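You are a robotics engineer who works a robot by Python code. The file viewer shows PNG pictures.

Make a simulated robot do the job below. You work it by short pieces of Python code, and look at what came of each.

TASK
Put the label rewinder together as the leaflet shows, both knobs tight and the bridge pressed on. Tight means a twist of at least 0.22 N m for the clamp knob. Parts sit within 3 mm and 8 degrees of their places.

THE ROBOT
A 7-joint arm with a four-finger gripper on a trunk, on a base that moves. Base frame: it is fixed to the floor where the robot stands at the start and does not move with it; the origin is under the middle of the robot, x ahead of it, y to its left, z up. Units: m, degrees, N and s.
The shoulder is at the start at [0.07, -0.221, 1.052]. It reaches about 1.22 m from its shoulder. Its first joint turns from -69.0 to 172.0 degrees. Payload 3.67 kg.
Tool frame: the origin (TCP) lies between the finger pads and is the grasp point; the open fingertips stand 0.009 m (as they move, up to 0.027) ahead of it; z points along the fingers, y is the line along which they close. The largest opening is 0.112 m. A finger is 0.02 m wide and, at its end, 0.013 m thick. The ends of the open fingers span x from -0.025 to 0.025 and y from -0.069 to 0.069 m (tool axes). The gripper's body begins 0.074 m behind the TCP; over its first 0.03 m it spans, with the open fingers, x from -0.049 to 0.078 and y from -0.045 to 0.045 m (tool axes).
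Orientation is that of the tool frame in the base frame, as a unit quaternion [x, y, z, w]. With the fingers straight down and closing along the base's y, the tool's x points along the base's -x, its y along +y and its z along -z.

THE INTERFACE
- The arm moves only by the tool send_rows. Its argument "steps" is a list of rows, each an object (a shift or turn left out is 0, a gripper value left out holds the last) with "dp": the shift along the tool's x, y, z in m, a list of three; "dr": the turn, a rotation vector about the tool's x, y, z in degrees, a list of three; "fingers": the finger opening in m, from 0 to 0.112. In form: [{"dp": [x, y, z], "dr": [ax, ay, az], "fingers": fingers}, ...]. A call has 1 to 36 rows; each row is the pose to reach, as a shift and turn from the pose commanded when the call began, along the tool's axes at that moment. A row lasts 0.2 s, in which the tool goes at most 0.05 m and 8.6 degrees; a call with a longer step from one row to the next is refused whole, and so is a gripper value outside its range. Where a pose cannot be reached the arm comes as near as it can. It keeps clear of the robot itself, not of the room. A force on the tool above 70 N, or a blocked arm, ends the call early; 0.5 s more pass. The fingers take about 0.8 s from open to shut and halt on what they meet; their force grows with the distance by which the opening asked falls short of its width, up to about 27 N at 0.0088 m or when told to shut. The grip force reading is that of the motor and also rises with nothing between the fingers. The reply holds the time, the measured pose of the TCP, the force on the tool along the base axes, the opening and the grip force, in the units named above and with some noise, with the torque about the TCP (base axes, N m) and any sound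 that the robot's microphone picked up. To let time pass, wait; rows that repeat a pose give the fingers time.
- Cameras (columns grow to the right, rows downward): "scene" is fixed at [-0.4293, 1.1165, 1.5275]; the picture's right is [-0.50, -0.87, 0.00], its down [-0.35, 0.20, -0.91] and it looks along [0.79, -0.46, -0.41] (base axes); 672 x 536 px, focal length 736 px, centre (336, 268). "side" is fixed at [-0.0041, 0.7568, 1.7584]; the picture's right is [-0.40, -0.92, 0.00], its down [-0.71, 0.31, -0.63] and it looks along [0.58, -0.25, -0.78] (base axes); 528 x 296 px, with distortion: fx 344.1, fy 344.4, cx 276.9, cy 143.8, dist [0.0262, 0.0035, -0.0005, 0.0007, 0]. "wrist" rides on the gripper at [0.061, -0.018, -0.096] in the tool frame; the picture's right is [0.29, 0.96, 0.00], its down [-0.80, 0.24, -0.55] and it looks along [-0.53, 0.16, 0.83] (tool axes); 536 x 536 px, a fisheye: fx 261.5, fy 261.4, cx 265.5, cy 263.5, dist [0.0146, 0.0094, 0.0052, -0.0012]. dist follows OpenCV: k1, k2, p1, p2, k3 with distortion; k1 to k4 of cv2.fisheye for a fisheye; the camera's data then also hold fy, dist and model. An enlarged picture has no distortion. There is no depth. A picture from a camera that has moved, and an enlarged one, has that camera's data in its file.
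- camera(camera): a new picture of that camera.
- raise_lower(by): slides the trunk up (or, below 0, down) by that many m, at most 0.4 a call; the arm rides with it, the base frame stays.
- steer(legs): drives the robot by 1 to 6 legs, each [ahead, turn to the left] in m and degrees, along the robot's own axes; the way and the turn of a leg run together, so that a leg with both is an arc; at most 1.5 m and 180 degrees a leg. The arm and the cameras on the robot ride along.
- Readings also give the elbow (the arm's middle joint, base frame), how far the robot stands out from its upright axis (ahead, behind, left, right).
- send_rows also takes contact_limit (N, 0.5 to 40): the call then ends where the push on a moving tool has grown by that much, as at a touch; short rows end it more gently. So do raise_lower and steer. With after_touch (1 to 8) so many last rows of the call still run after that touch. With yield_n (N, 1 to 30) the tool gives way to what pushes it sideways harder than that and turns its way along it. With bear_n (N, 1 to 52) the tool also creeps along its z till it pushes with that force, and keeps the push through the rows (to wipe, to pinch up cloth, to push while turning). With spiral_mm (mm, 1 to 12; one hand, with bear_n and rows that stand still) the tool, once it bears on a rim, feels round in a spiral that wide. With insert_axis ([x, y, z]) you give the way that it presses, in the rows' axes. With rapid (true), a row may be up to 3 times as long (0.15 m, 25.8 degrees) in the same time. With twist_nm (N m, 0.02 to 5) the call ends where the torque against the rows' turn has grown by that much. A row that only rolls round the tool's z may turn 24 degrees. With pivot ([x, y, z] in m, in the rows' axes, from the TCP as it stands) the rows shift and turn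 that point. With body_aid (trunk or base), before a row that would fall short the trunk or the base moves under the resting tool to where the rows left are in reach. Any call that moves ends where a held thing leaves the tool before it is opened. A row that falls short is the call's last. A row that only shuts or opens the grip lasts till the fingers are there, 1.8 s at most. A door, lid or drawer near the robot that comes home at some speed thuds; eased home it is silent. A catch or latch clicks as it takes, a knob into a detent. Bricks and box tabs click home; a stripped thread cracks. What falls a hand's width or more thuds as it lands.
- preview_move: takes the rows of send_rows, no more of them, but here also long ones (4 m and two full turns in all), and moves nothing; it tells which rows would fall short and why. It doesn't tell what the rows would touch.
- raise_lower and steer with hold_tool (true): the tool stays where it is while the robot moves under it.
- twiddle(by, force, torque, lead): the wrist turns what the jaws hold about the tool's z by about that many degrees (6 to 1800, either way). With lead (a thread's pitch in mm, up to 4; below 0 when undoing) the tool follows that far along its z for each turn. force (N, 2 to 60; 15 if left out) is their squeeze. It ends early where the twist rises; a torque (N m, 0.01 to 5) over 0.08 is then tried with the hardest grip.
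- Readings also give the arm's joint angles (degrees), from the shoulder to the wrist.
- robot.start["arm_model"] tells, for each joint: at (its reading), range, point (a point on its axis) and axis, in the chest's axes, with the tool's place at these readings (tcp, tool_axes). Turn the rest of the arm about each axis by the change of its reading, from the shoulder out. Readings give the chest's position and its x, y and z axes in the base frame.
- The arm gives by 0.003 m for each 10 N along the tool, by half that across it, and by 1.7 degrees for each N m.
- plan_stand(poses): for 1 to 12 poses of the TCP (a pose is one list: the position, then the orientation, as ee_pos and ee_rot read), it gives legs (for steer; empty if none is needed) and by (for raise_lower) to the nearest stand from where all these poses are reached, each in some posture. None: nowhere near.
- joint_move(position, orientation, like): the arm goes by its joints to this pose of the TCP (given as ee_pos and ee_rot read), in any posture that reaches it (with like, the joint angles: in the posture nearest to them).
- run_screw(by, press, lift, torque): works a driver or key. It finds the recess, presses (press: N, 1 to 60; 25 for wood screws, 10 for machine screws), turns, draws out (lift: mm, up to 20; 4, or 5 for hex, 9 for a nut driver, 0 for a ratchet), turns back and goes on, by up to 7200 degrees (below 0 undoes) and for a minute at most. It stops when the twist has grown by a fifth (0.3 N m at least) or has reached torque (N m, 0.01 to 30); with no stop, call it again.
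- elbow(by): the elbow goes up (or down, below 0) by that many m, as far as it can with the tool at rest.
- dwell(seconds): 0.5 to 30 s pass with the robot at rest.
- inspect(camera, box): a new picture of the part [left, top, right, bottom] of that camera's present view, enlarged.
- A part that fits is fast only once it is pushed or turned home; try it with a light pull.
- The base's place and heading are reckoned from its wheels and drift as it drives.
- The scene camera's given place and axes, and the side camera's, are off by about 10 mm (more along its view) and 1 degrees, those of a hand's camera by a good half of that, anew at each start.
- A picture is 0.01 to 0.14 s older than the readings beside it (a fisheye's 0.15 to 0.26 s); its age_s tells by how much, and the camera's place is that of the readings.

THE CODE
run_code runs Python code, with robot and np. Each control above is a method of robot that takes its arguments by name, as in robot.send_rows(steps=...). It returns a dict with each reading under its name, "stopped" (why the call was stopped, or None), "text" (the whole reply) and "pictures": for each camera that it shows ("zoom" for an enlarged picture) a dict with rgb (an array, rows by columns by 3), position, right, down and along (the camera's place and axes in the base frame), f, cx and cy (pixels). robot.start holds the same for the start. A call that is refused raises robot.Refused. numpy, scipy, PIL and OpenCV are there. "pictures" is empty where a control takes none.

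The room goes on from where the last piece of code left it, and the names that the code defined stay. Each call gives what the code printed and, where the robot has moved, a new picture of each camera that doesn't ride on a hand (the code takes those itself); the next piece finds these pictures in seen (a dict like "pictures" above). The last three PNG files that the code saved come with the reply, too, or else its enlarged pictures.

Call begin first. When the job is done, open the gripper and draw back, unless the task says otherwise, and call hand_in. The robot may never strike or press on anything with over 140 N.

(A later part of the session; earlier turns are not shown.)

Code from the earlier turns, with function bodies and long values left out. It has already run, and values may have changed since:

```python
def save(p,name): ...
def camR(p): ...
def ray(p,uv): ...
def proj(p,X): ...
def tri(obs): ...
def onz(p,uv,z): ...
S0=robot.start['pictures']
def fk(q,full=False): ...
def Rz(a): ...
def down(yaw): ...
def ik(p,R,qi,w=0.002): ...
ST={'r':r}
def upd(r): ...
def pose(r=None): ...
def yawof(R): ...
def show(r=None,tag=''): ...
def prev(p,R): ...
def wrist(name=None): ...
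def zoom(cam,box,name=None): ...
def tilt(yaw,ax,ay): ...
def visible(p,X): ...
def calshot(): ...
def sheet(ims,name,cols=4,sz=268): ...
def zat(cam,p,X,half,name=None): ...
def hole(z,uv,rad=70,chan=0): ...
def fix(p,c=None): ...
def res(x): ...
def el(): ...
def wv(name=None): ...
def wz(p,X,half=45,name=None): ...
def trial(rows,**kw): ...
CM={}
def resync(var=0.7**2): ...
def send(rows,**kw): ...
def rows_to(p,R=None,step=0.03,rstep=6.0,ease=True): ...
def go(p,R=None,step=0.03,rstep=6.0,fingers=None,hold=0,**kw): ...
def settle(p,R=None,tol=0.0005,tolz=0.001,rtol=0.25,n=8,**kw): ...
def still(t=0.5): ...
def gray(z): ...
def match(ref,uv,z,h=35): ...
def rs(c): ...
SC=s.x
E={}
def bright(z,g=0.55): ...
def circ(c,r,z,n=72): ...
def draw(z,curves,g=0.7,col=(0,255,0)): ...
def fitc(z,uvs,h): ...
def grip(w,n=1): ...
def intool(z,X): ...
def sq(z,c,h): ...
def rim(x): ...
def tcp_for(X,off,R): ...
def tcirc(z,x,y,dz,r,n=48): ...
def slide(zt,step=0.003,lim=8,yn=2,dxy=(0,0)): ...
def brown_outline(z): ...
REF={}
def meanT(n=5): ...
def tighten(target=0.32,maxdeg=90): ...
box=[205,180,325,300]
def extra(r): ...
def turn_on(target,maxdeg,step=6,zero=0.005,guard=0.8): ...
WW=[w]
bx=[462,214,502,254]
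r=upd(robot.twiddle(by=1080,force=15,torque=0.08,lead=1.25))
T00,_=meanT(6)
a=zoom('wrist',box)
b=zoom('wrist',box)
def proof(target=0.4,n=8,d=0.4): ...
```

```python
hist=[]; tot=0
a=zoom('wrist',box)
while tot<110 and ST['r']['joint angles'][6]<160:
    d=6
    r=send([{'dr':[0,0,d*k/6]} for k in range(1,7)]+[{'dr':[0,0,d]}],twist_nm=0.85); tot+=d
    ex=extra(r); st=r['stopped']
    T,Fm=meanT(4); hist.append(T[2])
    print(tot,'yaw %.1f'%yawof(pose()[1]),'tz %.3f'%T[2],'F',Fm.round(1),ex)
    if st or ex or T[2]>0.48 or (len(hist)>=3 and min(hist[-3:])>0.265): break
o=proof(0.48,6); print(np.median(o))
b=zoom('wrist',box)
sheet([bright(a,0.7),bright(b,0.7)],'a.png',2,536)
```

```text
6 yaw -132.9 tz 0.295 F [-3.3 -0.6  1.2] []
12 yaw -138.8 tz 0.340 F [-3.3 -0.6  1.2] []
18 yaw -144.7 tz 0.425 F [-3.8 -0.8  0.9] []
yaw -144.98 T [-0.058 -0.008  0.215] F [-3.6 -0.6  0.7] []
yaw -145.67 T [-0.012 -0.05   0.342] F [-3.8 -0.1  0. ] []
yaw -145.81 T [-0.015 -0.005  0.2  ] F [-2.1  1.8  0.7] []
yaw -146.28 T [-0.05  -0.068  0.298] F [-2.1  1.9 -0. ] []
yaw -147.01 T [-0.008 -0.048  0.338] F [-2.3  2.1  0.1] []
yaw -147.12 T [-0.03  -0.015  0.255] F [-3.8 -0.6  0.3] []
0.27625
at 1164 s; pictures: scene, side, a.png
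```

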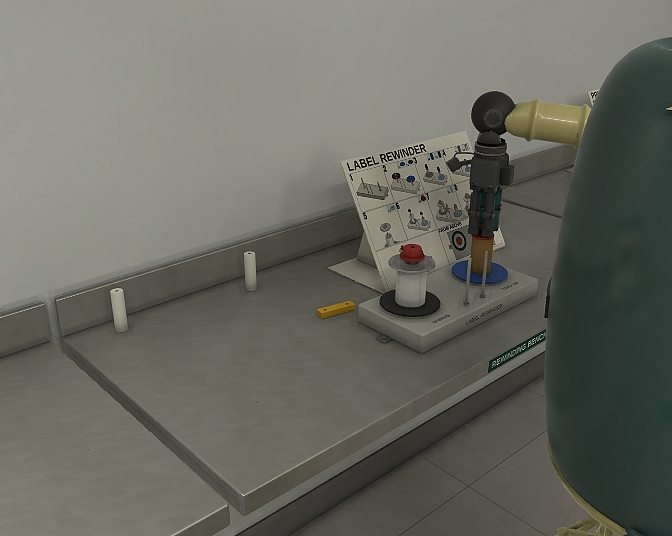

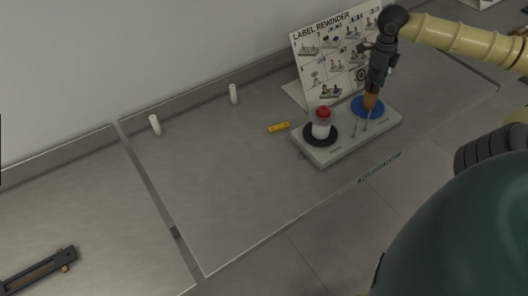

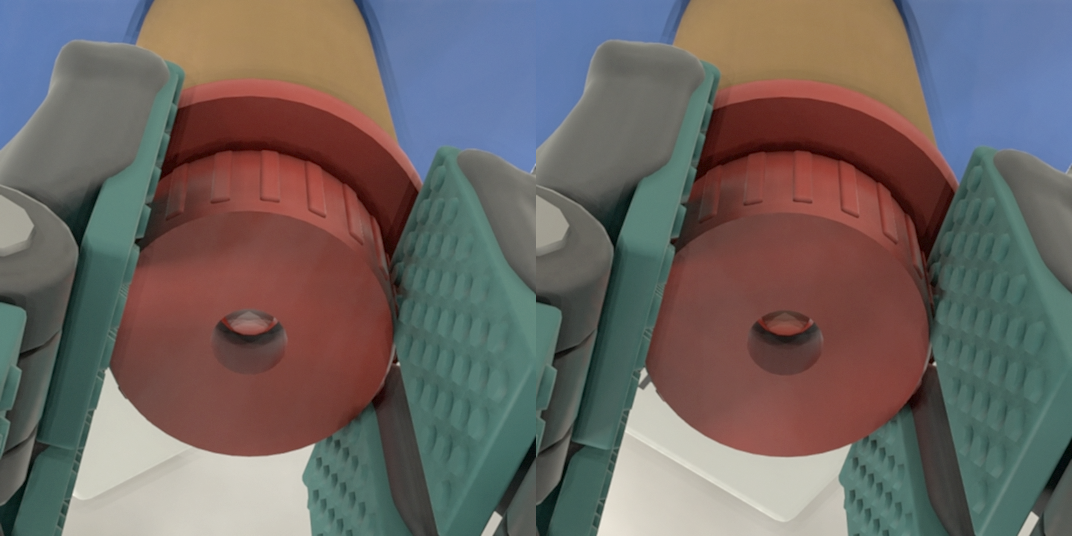

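```python
for k_ in range(3):
    d=5
    r=send([{'dr':[0,0,d*k/6]} for k in range(1,7)]+[{'dr':[0,0,d]}],twist_nm=1.0)
    ex=extra(r); st=r['stopped']; t0=r['wrist_torque'][2]
    Ts=[still()['wrist_torque'][2] for i in range(6)]
    print('yaw %.1f'%yawof(pose()[1]),t0,Ts,ex)
    if st or ex or np.mean(Ts)>0.47: break
o=proof(0.5,6); print(np.median(o))
c=zoom('wrist',box)
sheet([bright(b,0.7),bright(c,0.7)],'a.png',2,536)
```

```text
yaw -151.9 0.85 [0.58, 0.6, 0.43, 0.4, 0.36, 0.33] []
yaw -156.7 0.65 [0.49, 0.51, 0.47, 0.4, 0.37, 0.34] []
yaw -162.3 0.67 [0.51, 0.45, 0.37, 0.35, 0.34, 0.3] []
yaw -162.28 T [-0.01  -0.012  0.24 ] F [-1.9  1.4  1.2] []
yaw -162.98 T [-0.025 -0.003  0.305] F [-1.8  1.9  1.1] []
yaw -163.45 T [-0.02  -0.017  0.288] F [-1.8  2.1  1.2] []
yaw -163.67 T [-0.028 -0.018  0.188] F [-1.8  1.9  0.9] []
yaw -164.13 T [-0.075  0.01   0.29 ] F [-3.4 -0.6  1.2] []
yaw -164.49 T [-0.055 -0.022  0.21 ] F [-2.7  0.5  1.1] []
0.26375
at 1195 s; pictures: scene, side, a.png
```

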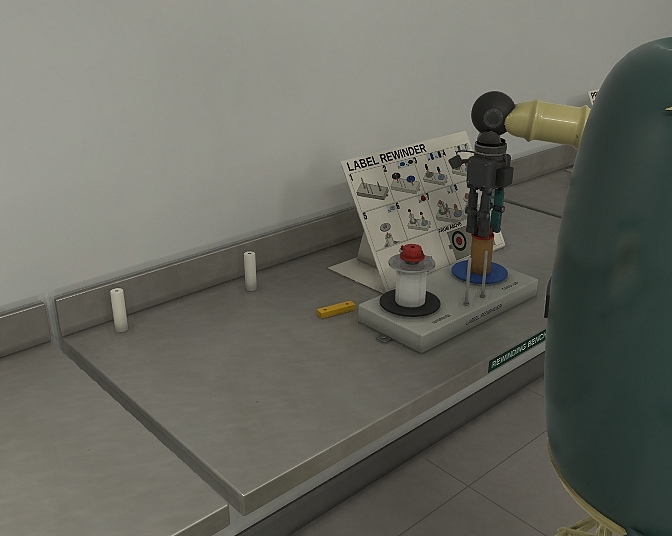

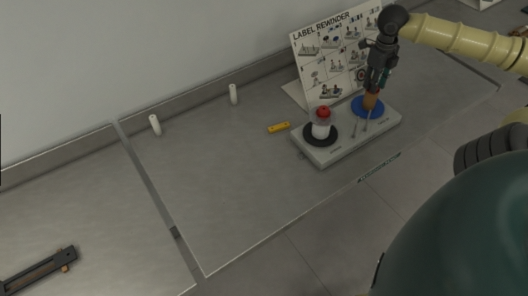

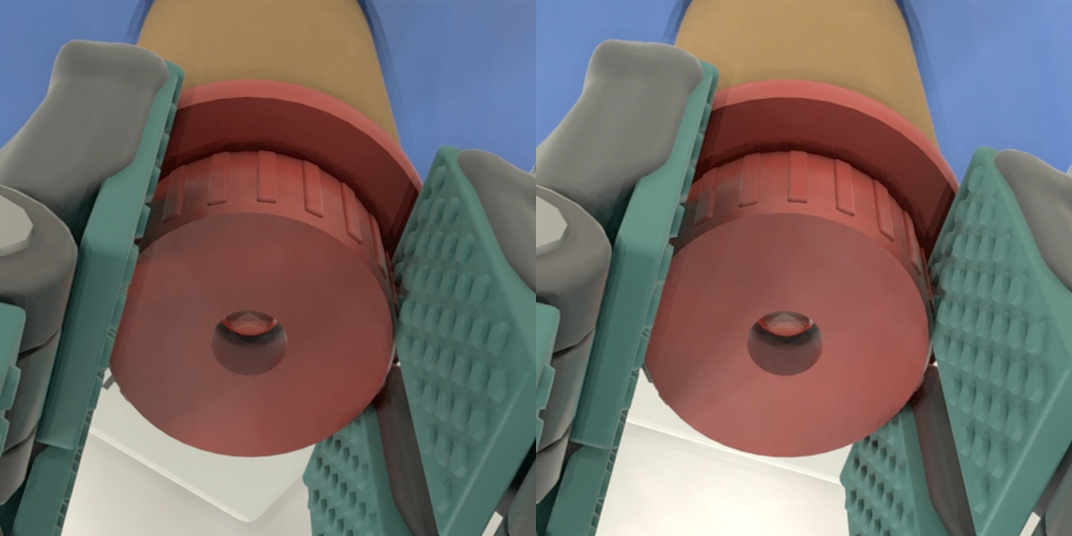

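```python
r=grip(0.048); print(extra(r))
go((0.6522,0.1159,1.09),None,step=0.015); still()
REF['t1']=zoom('scene',bx,'a.png')
go((0.63,0.22,1.09),-100,rstep=8)
go((0.6064,0.3311,1.08),-60,rstep=8); settle((0.6064,0.3311,1.0118),-60,step=0.01,tol=0.0006); show(); el()
grip(0.0); show()
a=zoom('wrist',box)
for k_ in range(2):
    d=4
    r=send([{'dr':[0,0,d*k/6]} for k in range(1,7)]+[{'dr':[0,0,d]}],twist_nm=0.8)
    ex=extra(r); st=r['stopped']; t0=r['wrist_torque'][2]
    Ts=[still()['wrist_torque'][2] for i in range(8)]
    print('yaw %.1f'%yawof(pose()[1]),t0,Ts,ex)
    if st or ex or t0>0.45: break
b=zoom('wrist',box)
sheet([bright(a,0.7),bright(b,0.7)],'b.png',2,536)
```

```text
[]
 t 1213.1 p [0.6065 0.3311 1.0119] yaw -60.4 zax [0.001  0.0017] F [-0.3, 0.0, 0.4] T [-0.01, 0.0, 0.01] w 0.0474 gf 0.0 stop None
   elbow [0.4675, -0.1285, 1.2624] [112.0, 93.2, 63.0, 130.7, 85.9, 86.9, -42.0]
 t 1213.6 p [0.6061 0.3297 1.0124] yaw -60.3 zax [ 0.0007 -0.0027] F [-2.0, -3.4, 0.2] T [-0.05, 0.22, -0.04] w 0.0317 gf 26.8 stop None
yaw -64.2 0.32 [0.23, 0.22, 0.21, 0.2, 0.15, 0.13, 0.16, 0.09] []
yaw -68.2 0.21 [0.16, 0.13, 0.13, 0.09, 0.15, 0.12, 0.1, 0.11] []
at 1225 s; pictures: scene, side, a.png, b.png
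```

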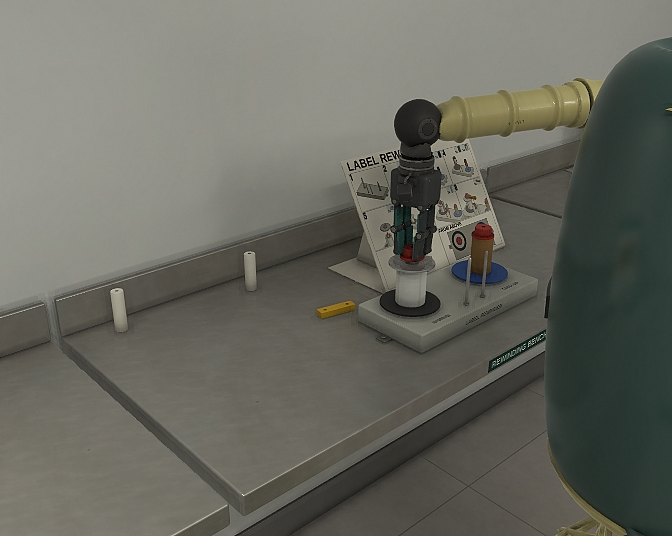

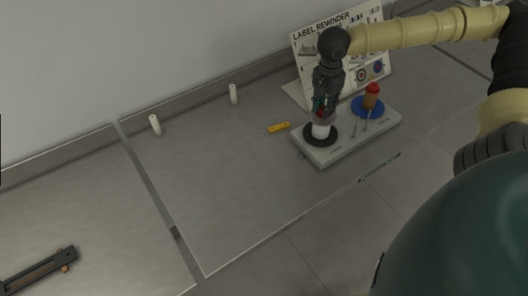

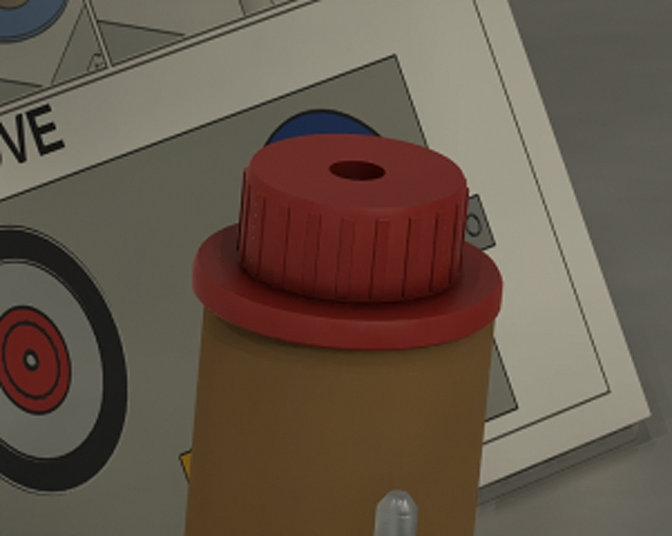

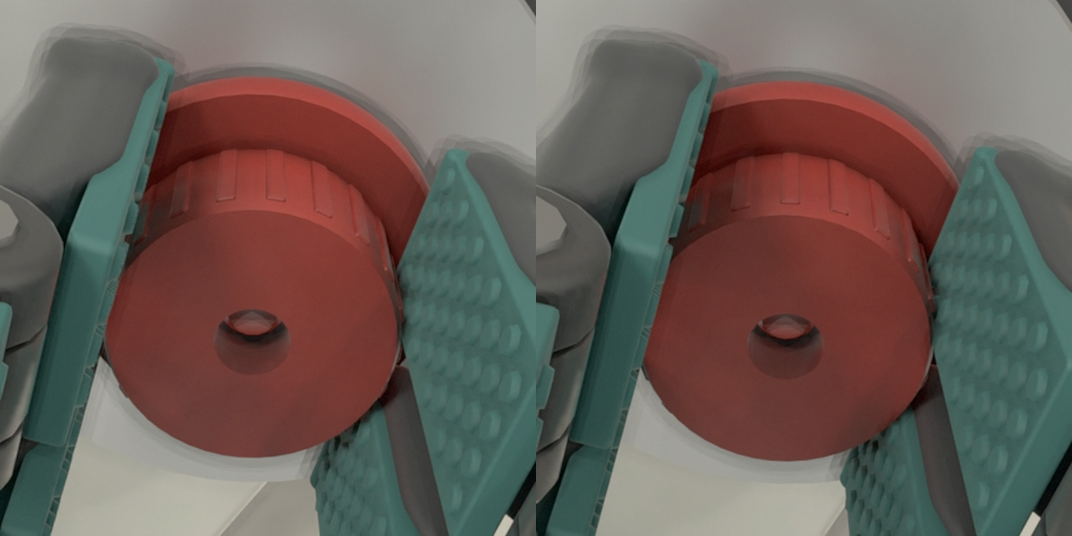

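```python
ims=[b]
for k_ in range(6):
    d=4
    r=send([{'dr':[0,0,d*k/6]} for k in range(1,7)]+[{'dr':[0,0,d]}],twist_nm=0.8)
    ex=extra(r); st=r['stopped']; t0=r['wrist_torque'][2]
    Ts=[still()['wrist_torque'][2] for i in range(4)]
    ims.append(zoom('wrist',box))
    print('yaw %.1f'%yawof(pose()[1]),t0,Ts,ST['r']['gripper_width'],ex)
    if st or ex or t0>0.42: break
save(np.vstack([bright(i,0.7)[140:240] for i in ims]),'b.png')
```

```text
yaw -72.0 0.27 [0.22, 0.15, 0.17, 0.14] 0.0304 []
yaw -75.9 0.3 [0.2, 0.2, 0.23, 0.15] 0.03 []
yaw -80.0 0.34 [0.3, 0.23, 0.18, 0.17] 0.0297 []
yaw -84.2 0.47 [0.31, 0.3, 0.24, 0.27] 0.0297 []
at 1239 s; pictures: scene, side, b.png
```

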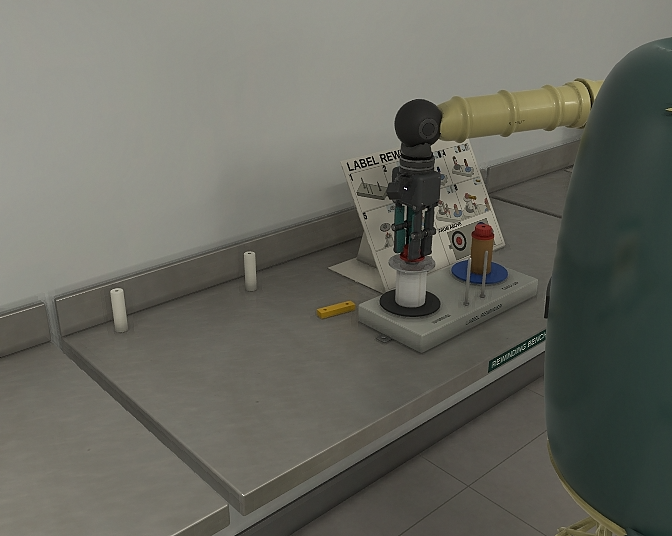

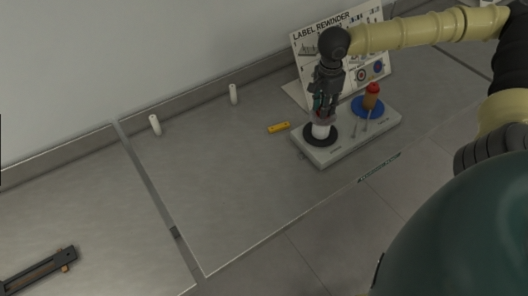

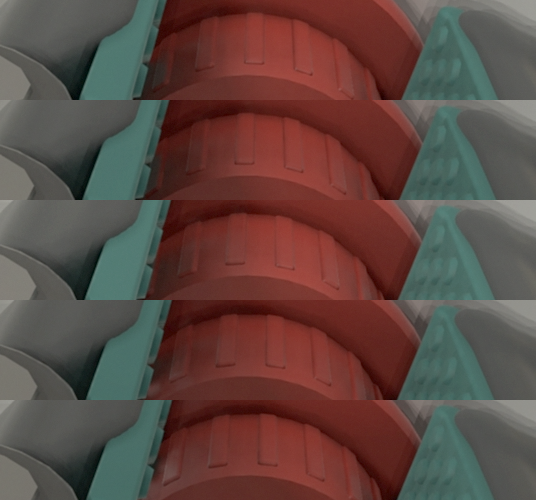

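```python
r=grip(0.048); print(extra(r))
go((0.6064,0.3311,1.08),None,step=0.015)
grip(0.09)
PM=np.array([0.554,0.212,0.95])
VP=[]
for p,yw in [((0.554,0.212,1.06),12),((0.61,0.235,1.07),12),((0.56,0.21,1.06),-50),((0.53,0.205,1.06),12),((0.565,0.215,1.06),45),((0.585,0.20,1.06),-15)]:
    go(p,yw,hold=1); still(); w=wv(); VP.append(wz(w,PM+[0,0,0.01],65)); 
el()
sheet([bright(v,0.8) for v in VP[:4]],'a.png',2,536); sheet([bright(v,0.8) for v in VP[4:]],'b.png',2,536)
```

```text
[]
   elbow [0.3409, -0.2015, 1.1909] [115.2, 111.4, 73.1, 133.9, 88.0, 100.9, -101.5]
at 1264 s; pictures: scene, side, a.png, b.png
```

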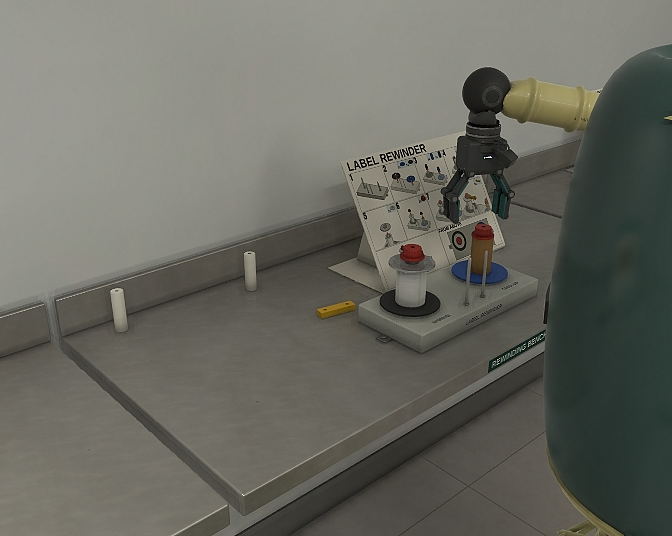

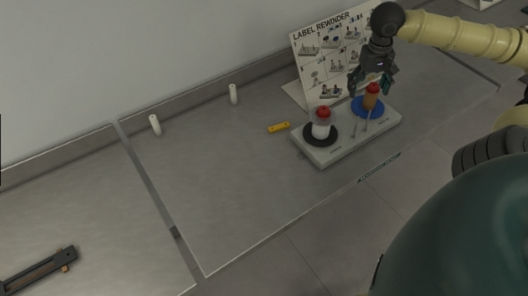

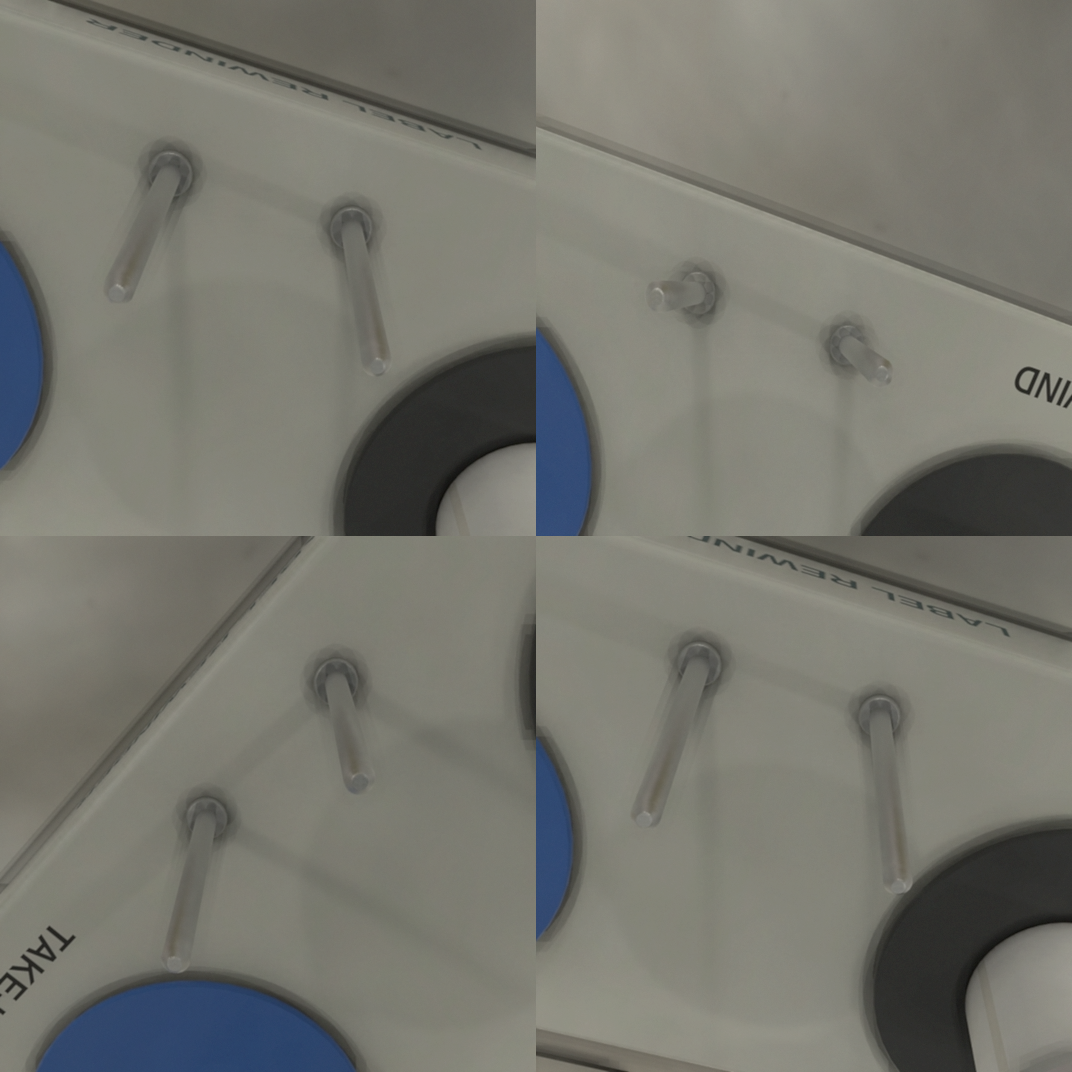

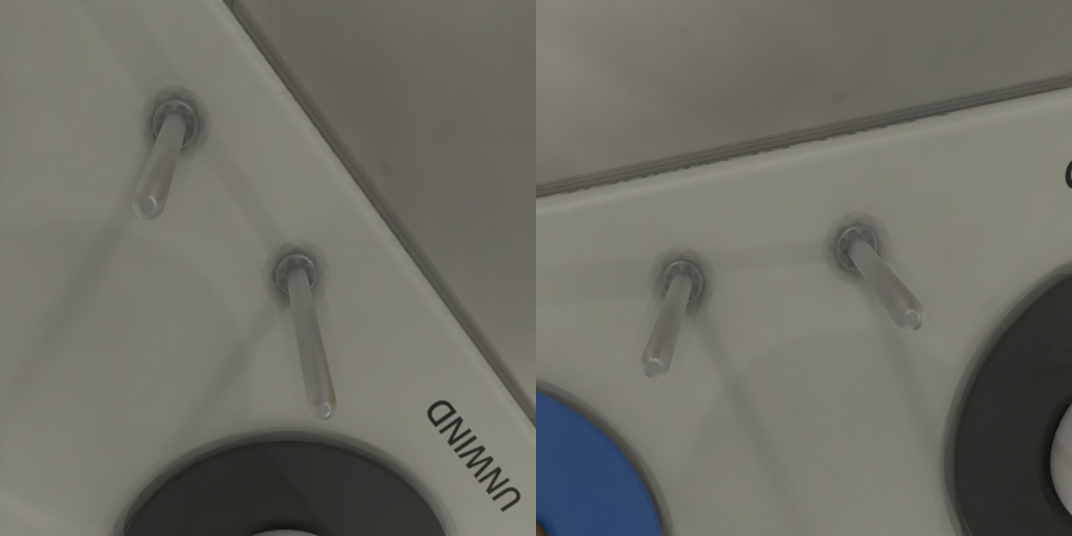

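```python
t2=[(118,293),(656-536,296),(176,964-536),(646-536,819-536),(148,206),(654-536,368)]
t1=[(376,367),(884-536,375),(360,783-536),(898-536,886-536),(325,410),(912-536,319)]
b2=[(171,173),(698-536,293),(208,818-536),(700-536,664-536),(175,121),(684-536,281)]
b1=[(350,228),(848-536,345),(336,681-536),(879-536,716-536),(296,275),(858-536,247)]
P1,e=tri(list(zip(VP,t1))); print(P1,e); P2,e=tri(list(zip(VP,t2))); print(P2,e)
print(tri(list(zip(VP,b1))),tri(list(zip(VP,b2))))
print(np.linalg.norm(P1-P2),np.degrees(np.arctan2(*(P1-P2)[[1,0]]))-90)
for v,a_,b_ in zip(VP,t1,t2): print(onz(v,a_,P1[2])[:2],onz(v,b_,P1[2])[:2])
print('r2',tri([(WW[0],(105.5,267)),(WW[1],(32,273))]),'r1',tri([(WW[0],(439,344)),(WW[1],(499,371))]))
go((0.62,0.30,1.09),10); go((0.75,0.52,1.07),10,fingers=0.044); go((0.86,0.53,1.02),12); el()
still(); w=wv('b.png'); A=[wz(w,E['r2']-[0,0,0.02],45)]
go((0.895,0.535,0.985),12,contact_limit=6,step=0.005); still(); w=wv(); A+=[wz(w,E['r2']-[0,0,0.02],45)]; el()
sheet([bright(a,0.9) for a in A],'a.png',2,536)
```

```text
[0.5533 0.234  0.9737] [0.0016, 0.0013, 0.001, 0.0014, 0.0008, 0.0002]
[0.5641 0.1832 0.9734] [0.0018, 0.0013, 0.0009, 0.0013, 0.0008, 0.0005]
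(array([0.5532, 0.2343, 0.8739]), [0.0014, 0.0012, 0.001, 0.0014, 0.0007, 0.0004]) (array([0.5641, 0.1831, 0.8733]), [0.0017, 0.0012, 0.0007, 0.0012, 0.0008, 0.0005])
0.05193511060678902 11.951609158398597
[0.5536 0.2357] [0.5639 0.185 ]
[0.5546 0.2341] [0.5653 0.1828]
[0.5529 0.2331] [0.5635 0.1825]
[0.5525 0.2327] [0.563  0.1821]
[0.5526 0.2344] [0.5635 0.1838]
[0.5535 0.234 ] [0.5644 0.1831]
r2 (array([0.9038, 0.5412, 0.9176]), [0.0011, 0.0011]) r1 (array([0.8595, 0.8319, 0.9205]), [0.0, 0.0])
   elbow [0.6211, 0.1161, 1.3285] [103.4, 59.6, 67.7, 86.7, 97.3, 79.8, -127.2]
   elbow [0.631, 0.1416, 1.3107] [100.1, 56.8, 67.1, 80.0, 98.0, 76.8, -131.3]
at 1274 s; pictures: scene, side, b.png, a.png
```

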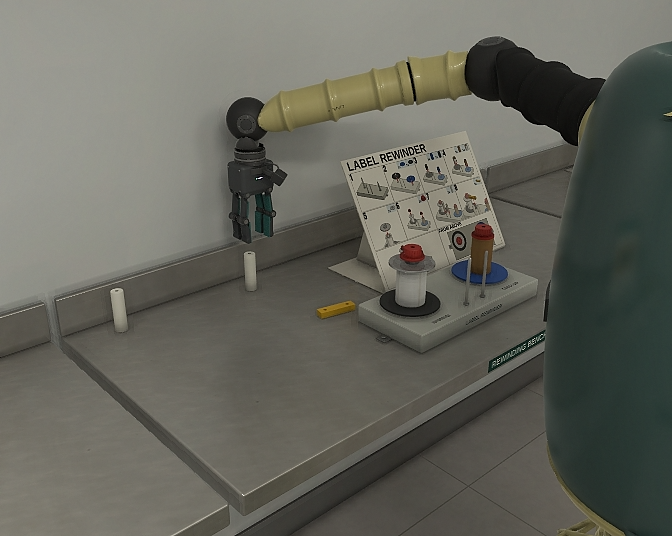

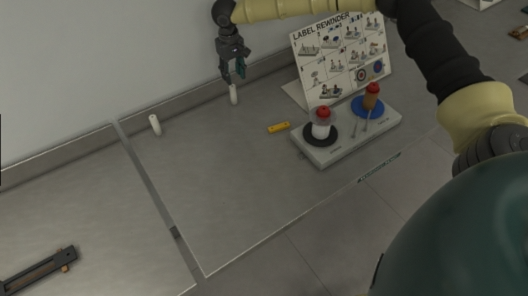

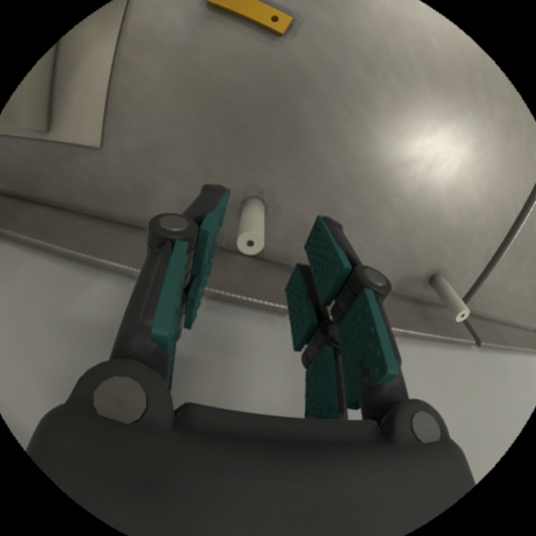

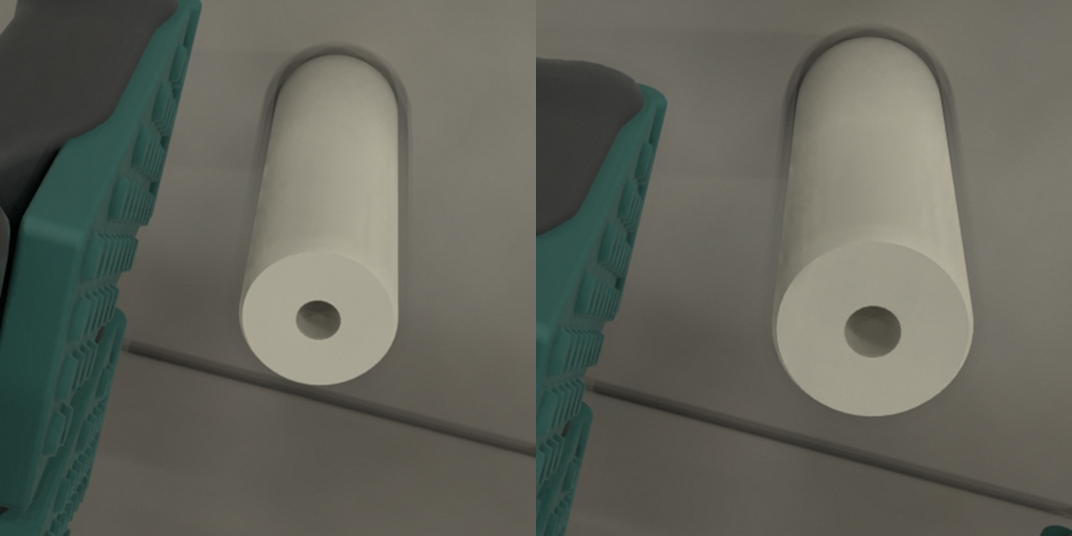

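```python
X,e=tri([(A[0],(318,320)),(A[1],(872.5-536,331.5))]); print(X,e)
for h in (0.914,0.918,0.922):
    print(h,fitc(A[0],[(296,320),(341,320),(318,300),(318,340)],h),fitc(A[1],[(844-536,331),(901-536,331),(872-536,306),(872-536,357)],h),fitc(A[1],[(777-536,329),(969-536,329),(872-536,416),(874-536,241)],h)[1])
R2=(onz(A[0],(318,320),0.918)[:2]+2*onz(A[1],(872.5-536,331.5),0.918)[:2])/3
go((*R2,0.96),None,contact_limit=6,step=0.004); settle((*R2,0.957),12,tol=0.001); still(); w=wv(); z=wz(w,(*R2,0.91),50)
b=hole(z,proj(z,(*R2,0.918)),60); c=onz(z,b[1][0],0.918); print(c,R2)
save(draw(z,[circ(c,0.0034,0.918),circ(c,0.012,0.918),circ(c,0.012,0.834)],0.9),'a.png')
```

```text
[0.9036 0.5424 0.9152] [0.0004, 0.0004]
0.914 (array([0.904 , 0.5424]), np.float64(0.0034663391625251406)) (array([0.9042, 0.5432]), np.float64(0.0034199784723644646)) 0.011613432249045296
0.918 (array([0.9019, 0.5415]), np.float64(0.0033972995806725416)) (array([0.9026, 0.5422]), np.float64(0.0033358102499791674)) 0.011327617013868302
0.922 (array([0.8999, 0.5406]), np.float64(0.0033282599987949583)) (array([0.9009, 0.5412]), np.float64(0.003251642027097376)) 0.011041801778685644
[0.9034 0.5407 0.918 ] [0.9023 0.5419]
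at 1277 s; pictures: scene, side, a.png
```

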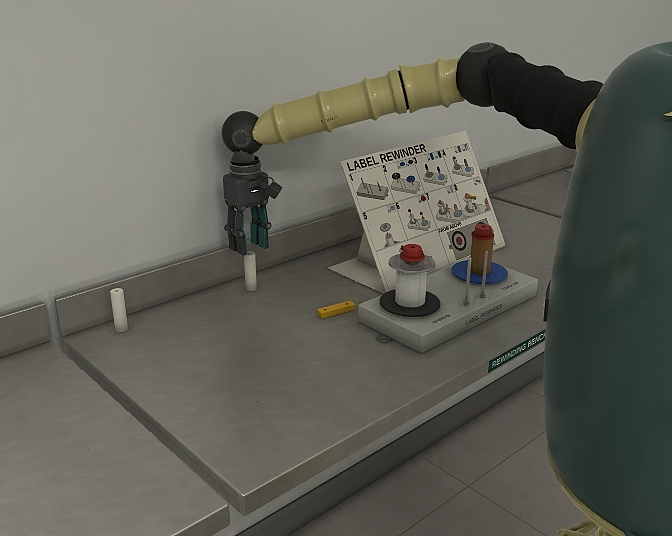

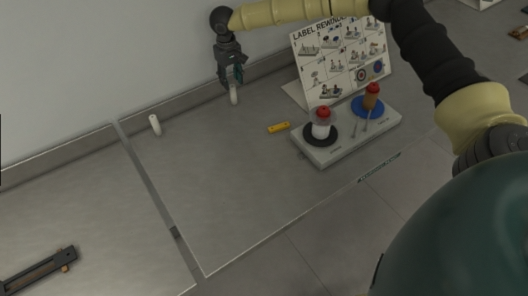

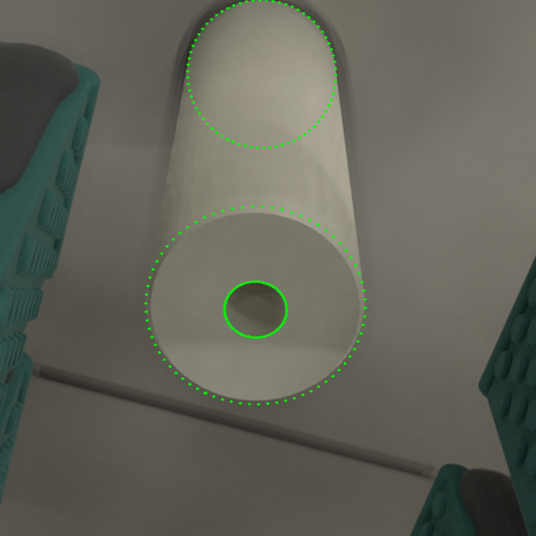

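```python
R2=np.array([0.9032,0.5415])
r=go((*R2,0.907),None,step=0.004,contact_limit=5); show()
assert not r['stopped']
grip(0.030); r=grip(0.0); show()
r=still(); print(r.get('mean force'))
G0=pose()
r=go((*R2,0.96),None,step=0.012); go((0.85,0.53,1.05),None); go((0.70,0.52,1.10),None); show()
still(); w=wv(); z=wz(w,pose()[0]-[0,0,0.018],65)
dzt=G0[0][2]-0.917; dzb=G0[0][2]-0.834
save(draw(z,[tcirc(z,0,0,dzt,0.0034),tcirc(z,0,0,dzt,0.0117),tcirc(z,0,0,dzb,0.012)],0.9),'b.png')
```

```text
t 1280.4 p [0.9034 0.541  0.9066] yaw 11.9 zax [0. 0.] F [0.0, -0.4, 0.2] T [0.02, 0.04, -0.03] w 0.0436 gf 0.1 stop None
 t 1281.6 p [0.9047 0.5426 0.9065] yaw 11.9 zax [-0.0002  0.002 ] F [0.0, 0.1, 0.2] T [0.02, -0.03, 0.03] w 0.0201 gf 27.5 stop None
[0.3, -0.53, -0.26]
 t 1287.9 p [0.7004 0.5212 1.0995] yaw 11.9 zax [-0.0002  0.002 ] F [-0.1, 0.8, -0.1] T [-0.03, 0.01, -0.01] w 0.0201 gf 26.2 stop None
at 1288 s; pictures: scene, side, b.png
```

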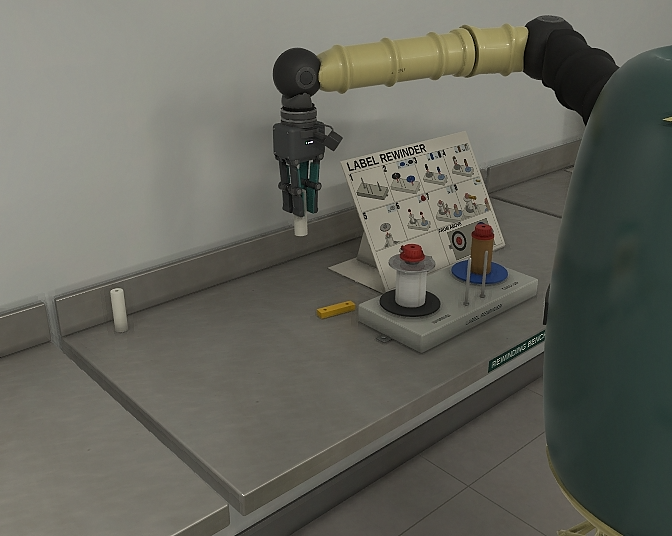

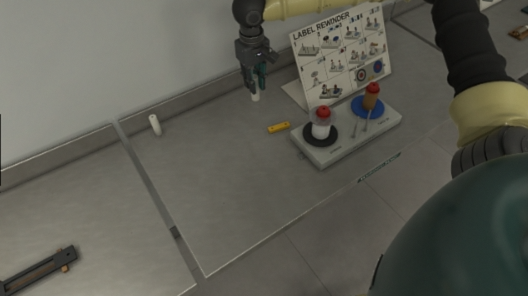

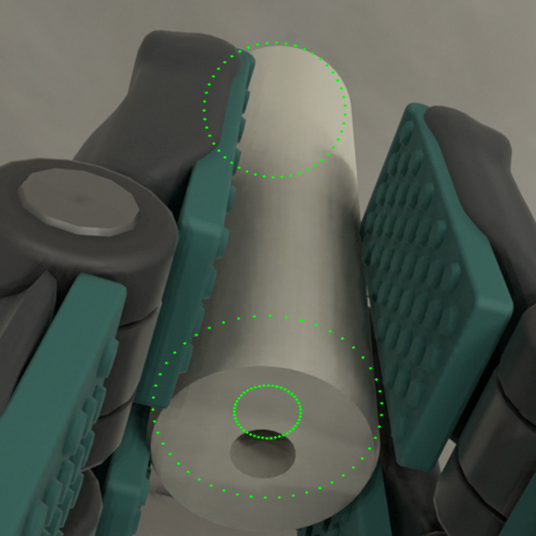

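```python
def sz(X,half=30,cam='scene'):
    base=fix(S0['scene'],SC) ; u,v=proj(base,X)
    z=zoom('scene',[u-half*1.25,v-half,u+half*1.25,v+half]); q=fix(z,SC); return q
B=[]
for yw in (-28,-118,60):
    go((0.62,0.55,1.02),yw,hold=1,rstep=8); still(); z=sz(pose()[0]-[0,0,0.03],38); B.append(z)
save(np.hstack([draw(z,[tcirc(z,0,0,dzt,0.012),tcirc(z,0,0,dzb,0.012)],0.8)[:,110:560] for z in B]),'a.png')
```

```text
at 1302 s; pictures: scene, side, a.png
```

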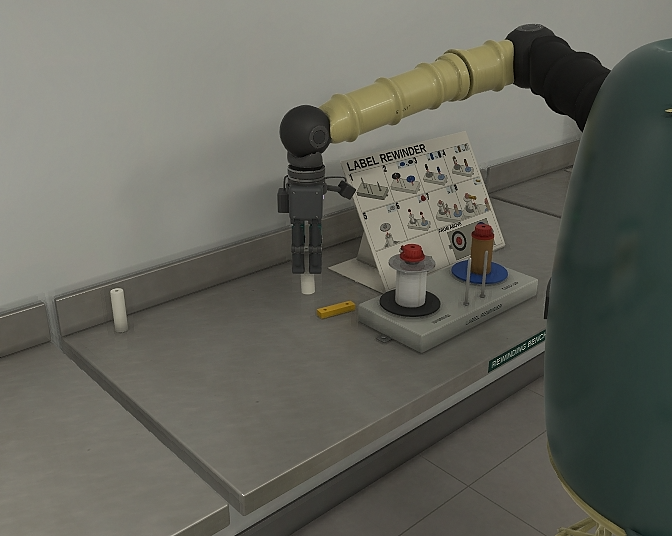

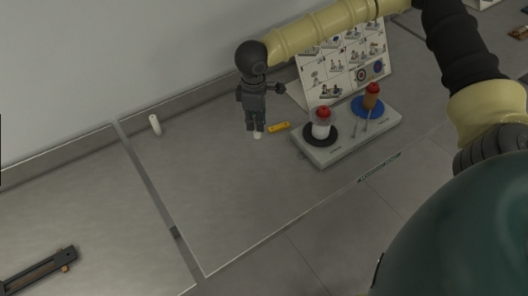

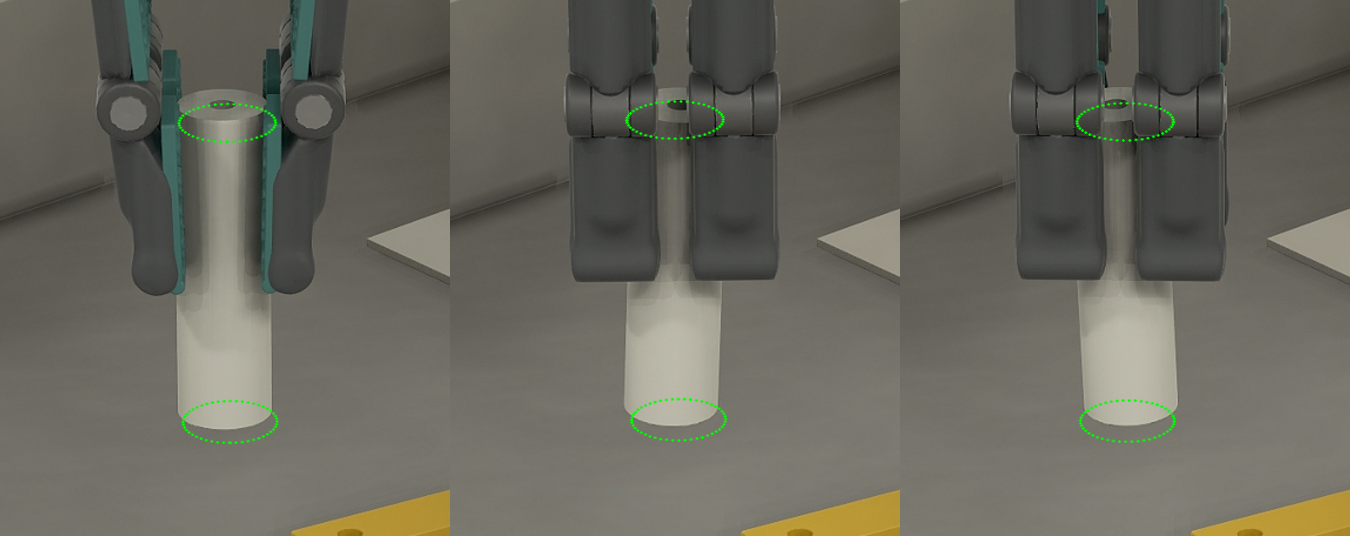

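```python
def tcp3(X,off,R): return np.array(X)-R@np.array(off)
Rr=tilt(-78,0,-1.8); offb=np.array([0.00125,0.0006,0.069])
go((0.62,0.55,1.11),-20,rstep=8)
go(tcp3((*P2[:2],1.04),offb,Rr),Rr); el()
settle(tcp3((*P2[:2],0.982),offb,Rr),Rr,tol=0.0005,rtol=0.2,step=0.01); still(); show()
z1=sz(P2+[0,0,0.005],25); w=wv(); z2=wz(w,P2,45)
ax=np.array([[*P2[:2],h] for h in np.arange(0.90,1.06,0.004)])
save(np.hstack([draw(z1,[ax],0.8),draw(z2,[ax],0.8)]),'a.png')
```

```text
elbow [0.3302, -0.2074, 1.2009] [115.5, 112.6, 79.6, 136.3, 91.6, 107.5, -37.6]
 t 1317.6 p [0.5641 0.1835 1.0511] yaw -78.1 zax [ 0.0076 -0.0319] F [-0.1, -0.2, -0.9] T [0.01, -0.01, 0.01] w 0.0201 gf 27.0 stop None
at 1318 s; pictures: scene, side, a.png
```

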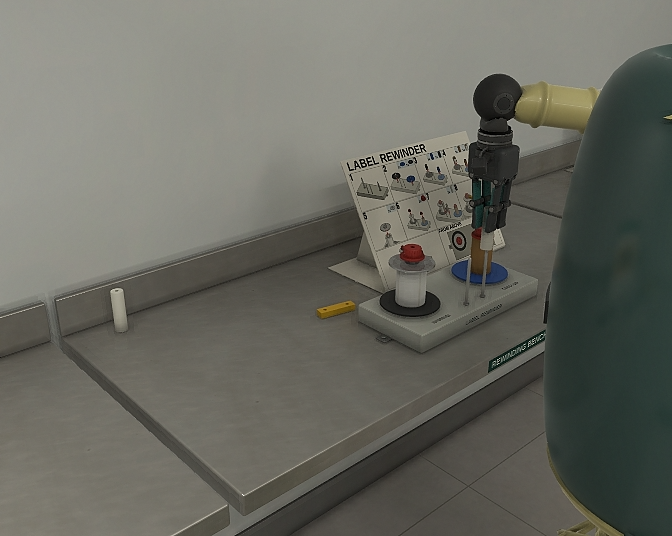

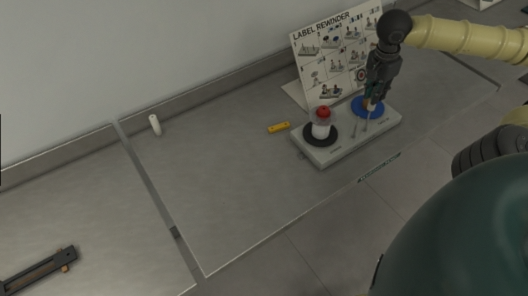

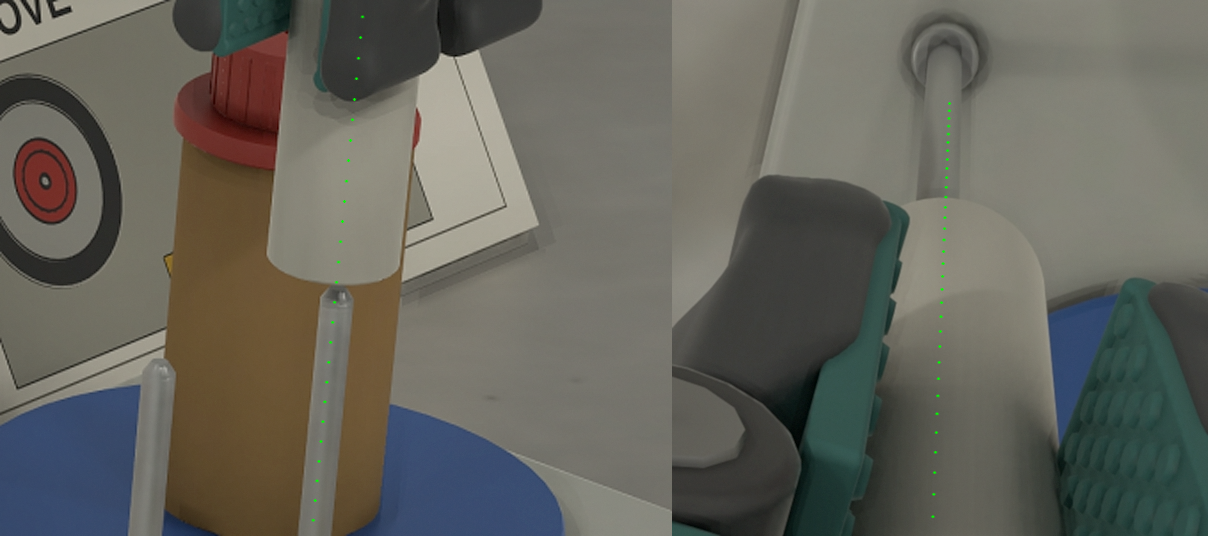

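```python
p=CM['p']+[-0.0003,-0.0008,0]
r=go((p[0],p[1],1.032),None,step=0.001,contact_limit=3); show()
r=still(); print(r['mean force'])
z1=sz(P2+[0,0,0.005],25); save(draw(z1,[ax],0.8),'a.png')
```

```text
t 1322.1 p [0.5627 0.1842 1.0326] yaw -78.1 zax [ 0.0089 -0.0303] F [1.1, -0.2, -0.4] T [-0.01, -0.05, 0.0] w 0.0201 gf 26.8 stop None
[0.8, -0.32, -0.35]
at 1323 s; pictures: scene, side, a.png
```

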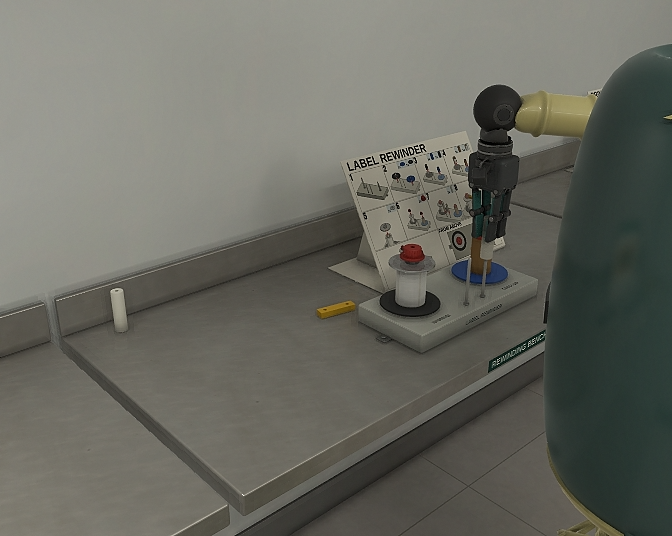

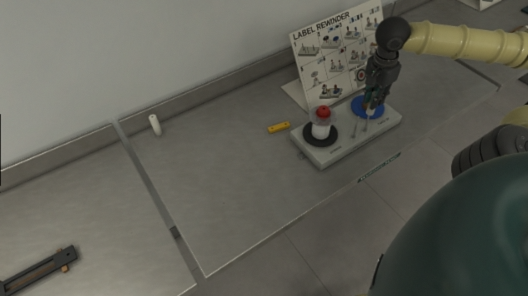

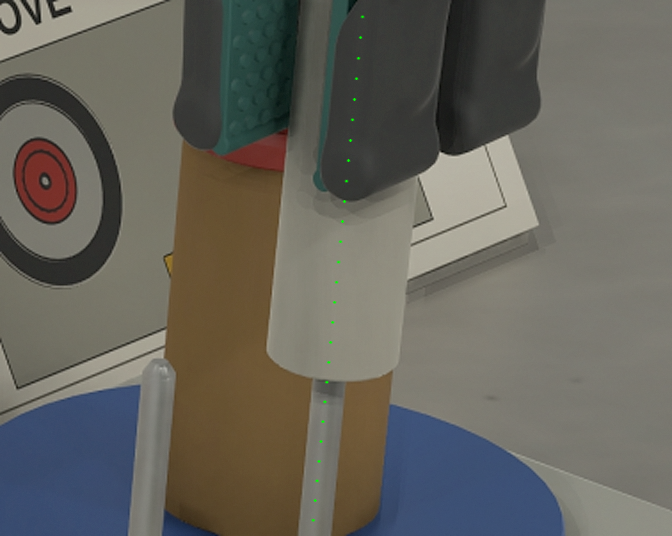

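```python
st=slide(0.995,0.003,lim=7,dxy=(0.0003,0))
if not st: st=slide(0.955,0.003,lim=7)
if not st: st=slide(0.936,0.0015,lim=7)
sc=zoom('scene',[440,220,530,310],'b.png'); w=wv('c.png')
```

```text
slide -> [0.5626 0.1847 0.995 ] F [1.13, 0.4, -0.84] T [-0.02, -0.05, -0.01] 
slide -> [0.563  0.1827 0.9544] F [2.03, 0.49, -0.96] T [-0.01, 0.0, 0.01] 
STOP stopped in row 8: the force on the tool changed by as much as was asked; the commanded pose now lies on the row's line, as far along as the tool got
slide -> [0.5625 0.1836 0.9482] F [0.28, 1.05, 1.69] T [-0.04, 0.03, -0.01] stopped
at 1332 s; pictures: scene, side, b.png, c.png
```

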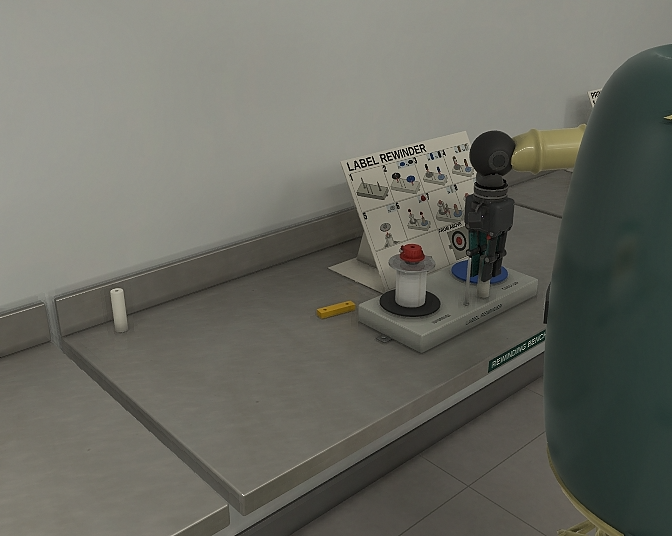

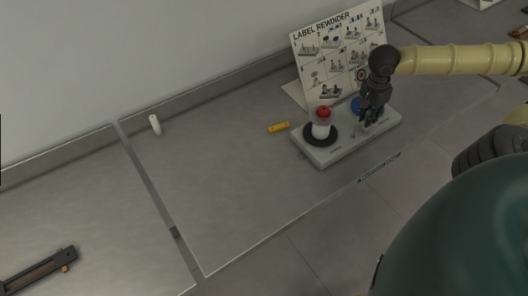

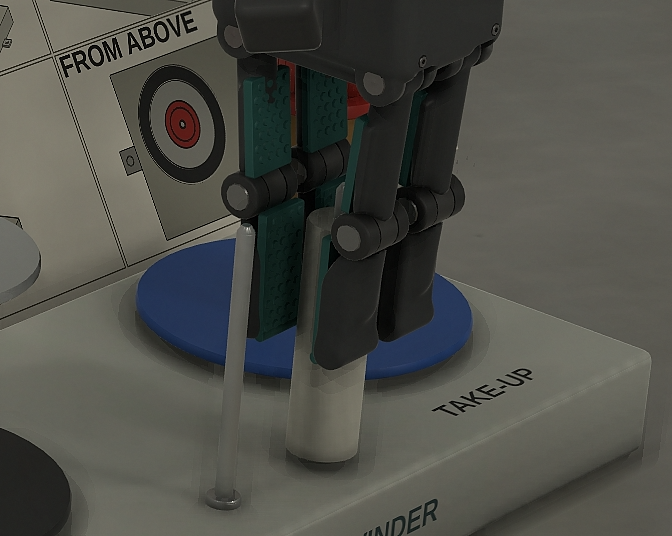

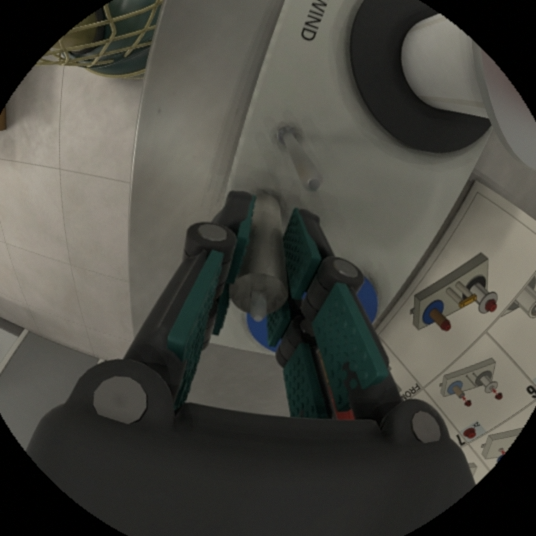

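```python
grip(0.038); p=CM['p']
go((p[0],p[1],1.07),None,step=0.012); still()
sc=zoom('scene',[440,235,520,315],'c.png')
go((0.60,0.40,1.10),-20,rstep=8); go((0.72,0.70,1.06),12); 
print(prev((0.86,0.832,0.907),12))
go((0.80,0.82,1.03),12,hold=1); el()
still(); w=wv('b.png'); A=[wz(w,(0.88,0.835,0.90),70)]
go((0.835,0.825,0.985),12,contact_limit=6,step=0.005); still(); w=wv(); A+=[wz(w,(0.88,0.835,0.90),70)]; el()
sheet([bright(a,0.8) for a in A],'a.png',2,536)
```

```text
every row is in reach
   elbow [0.6375, 0.3765, 1.3053] [96.2, 31.6, 76.7, 67.3, 98.6, 83.0, -117.7]
   elbow [0.6328, 0.3958, 1.2812] [92.9, 29.1, 76.1, 59.7, 98.4, 80.8, -122.6]
at 1348 s; pictures: scene, side, c.png, b.png, a.png
```

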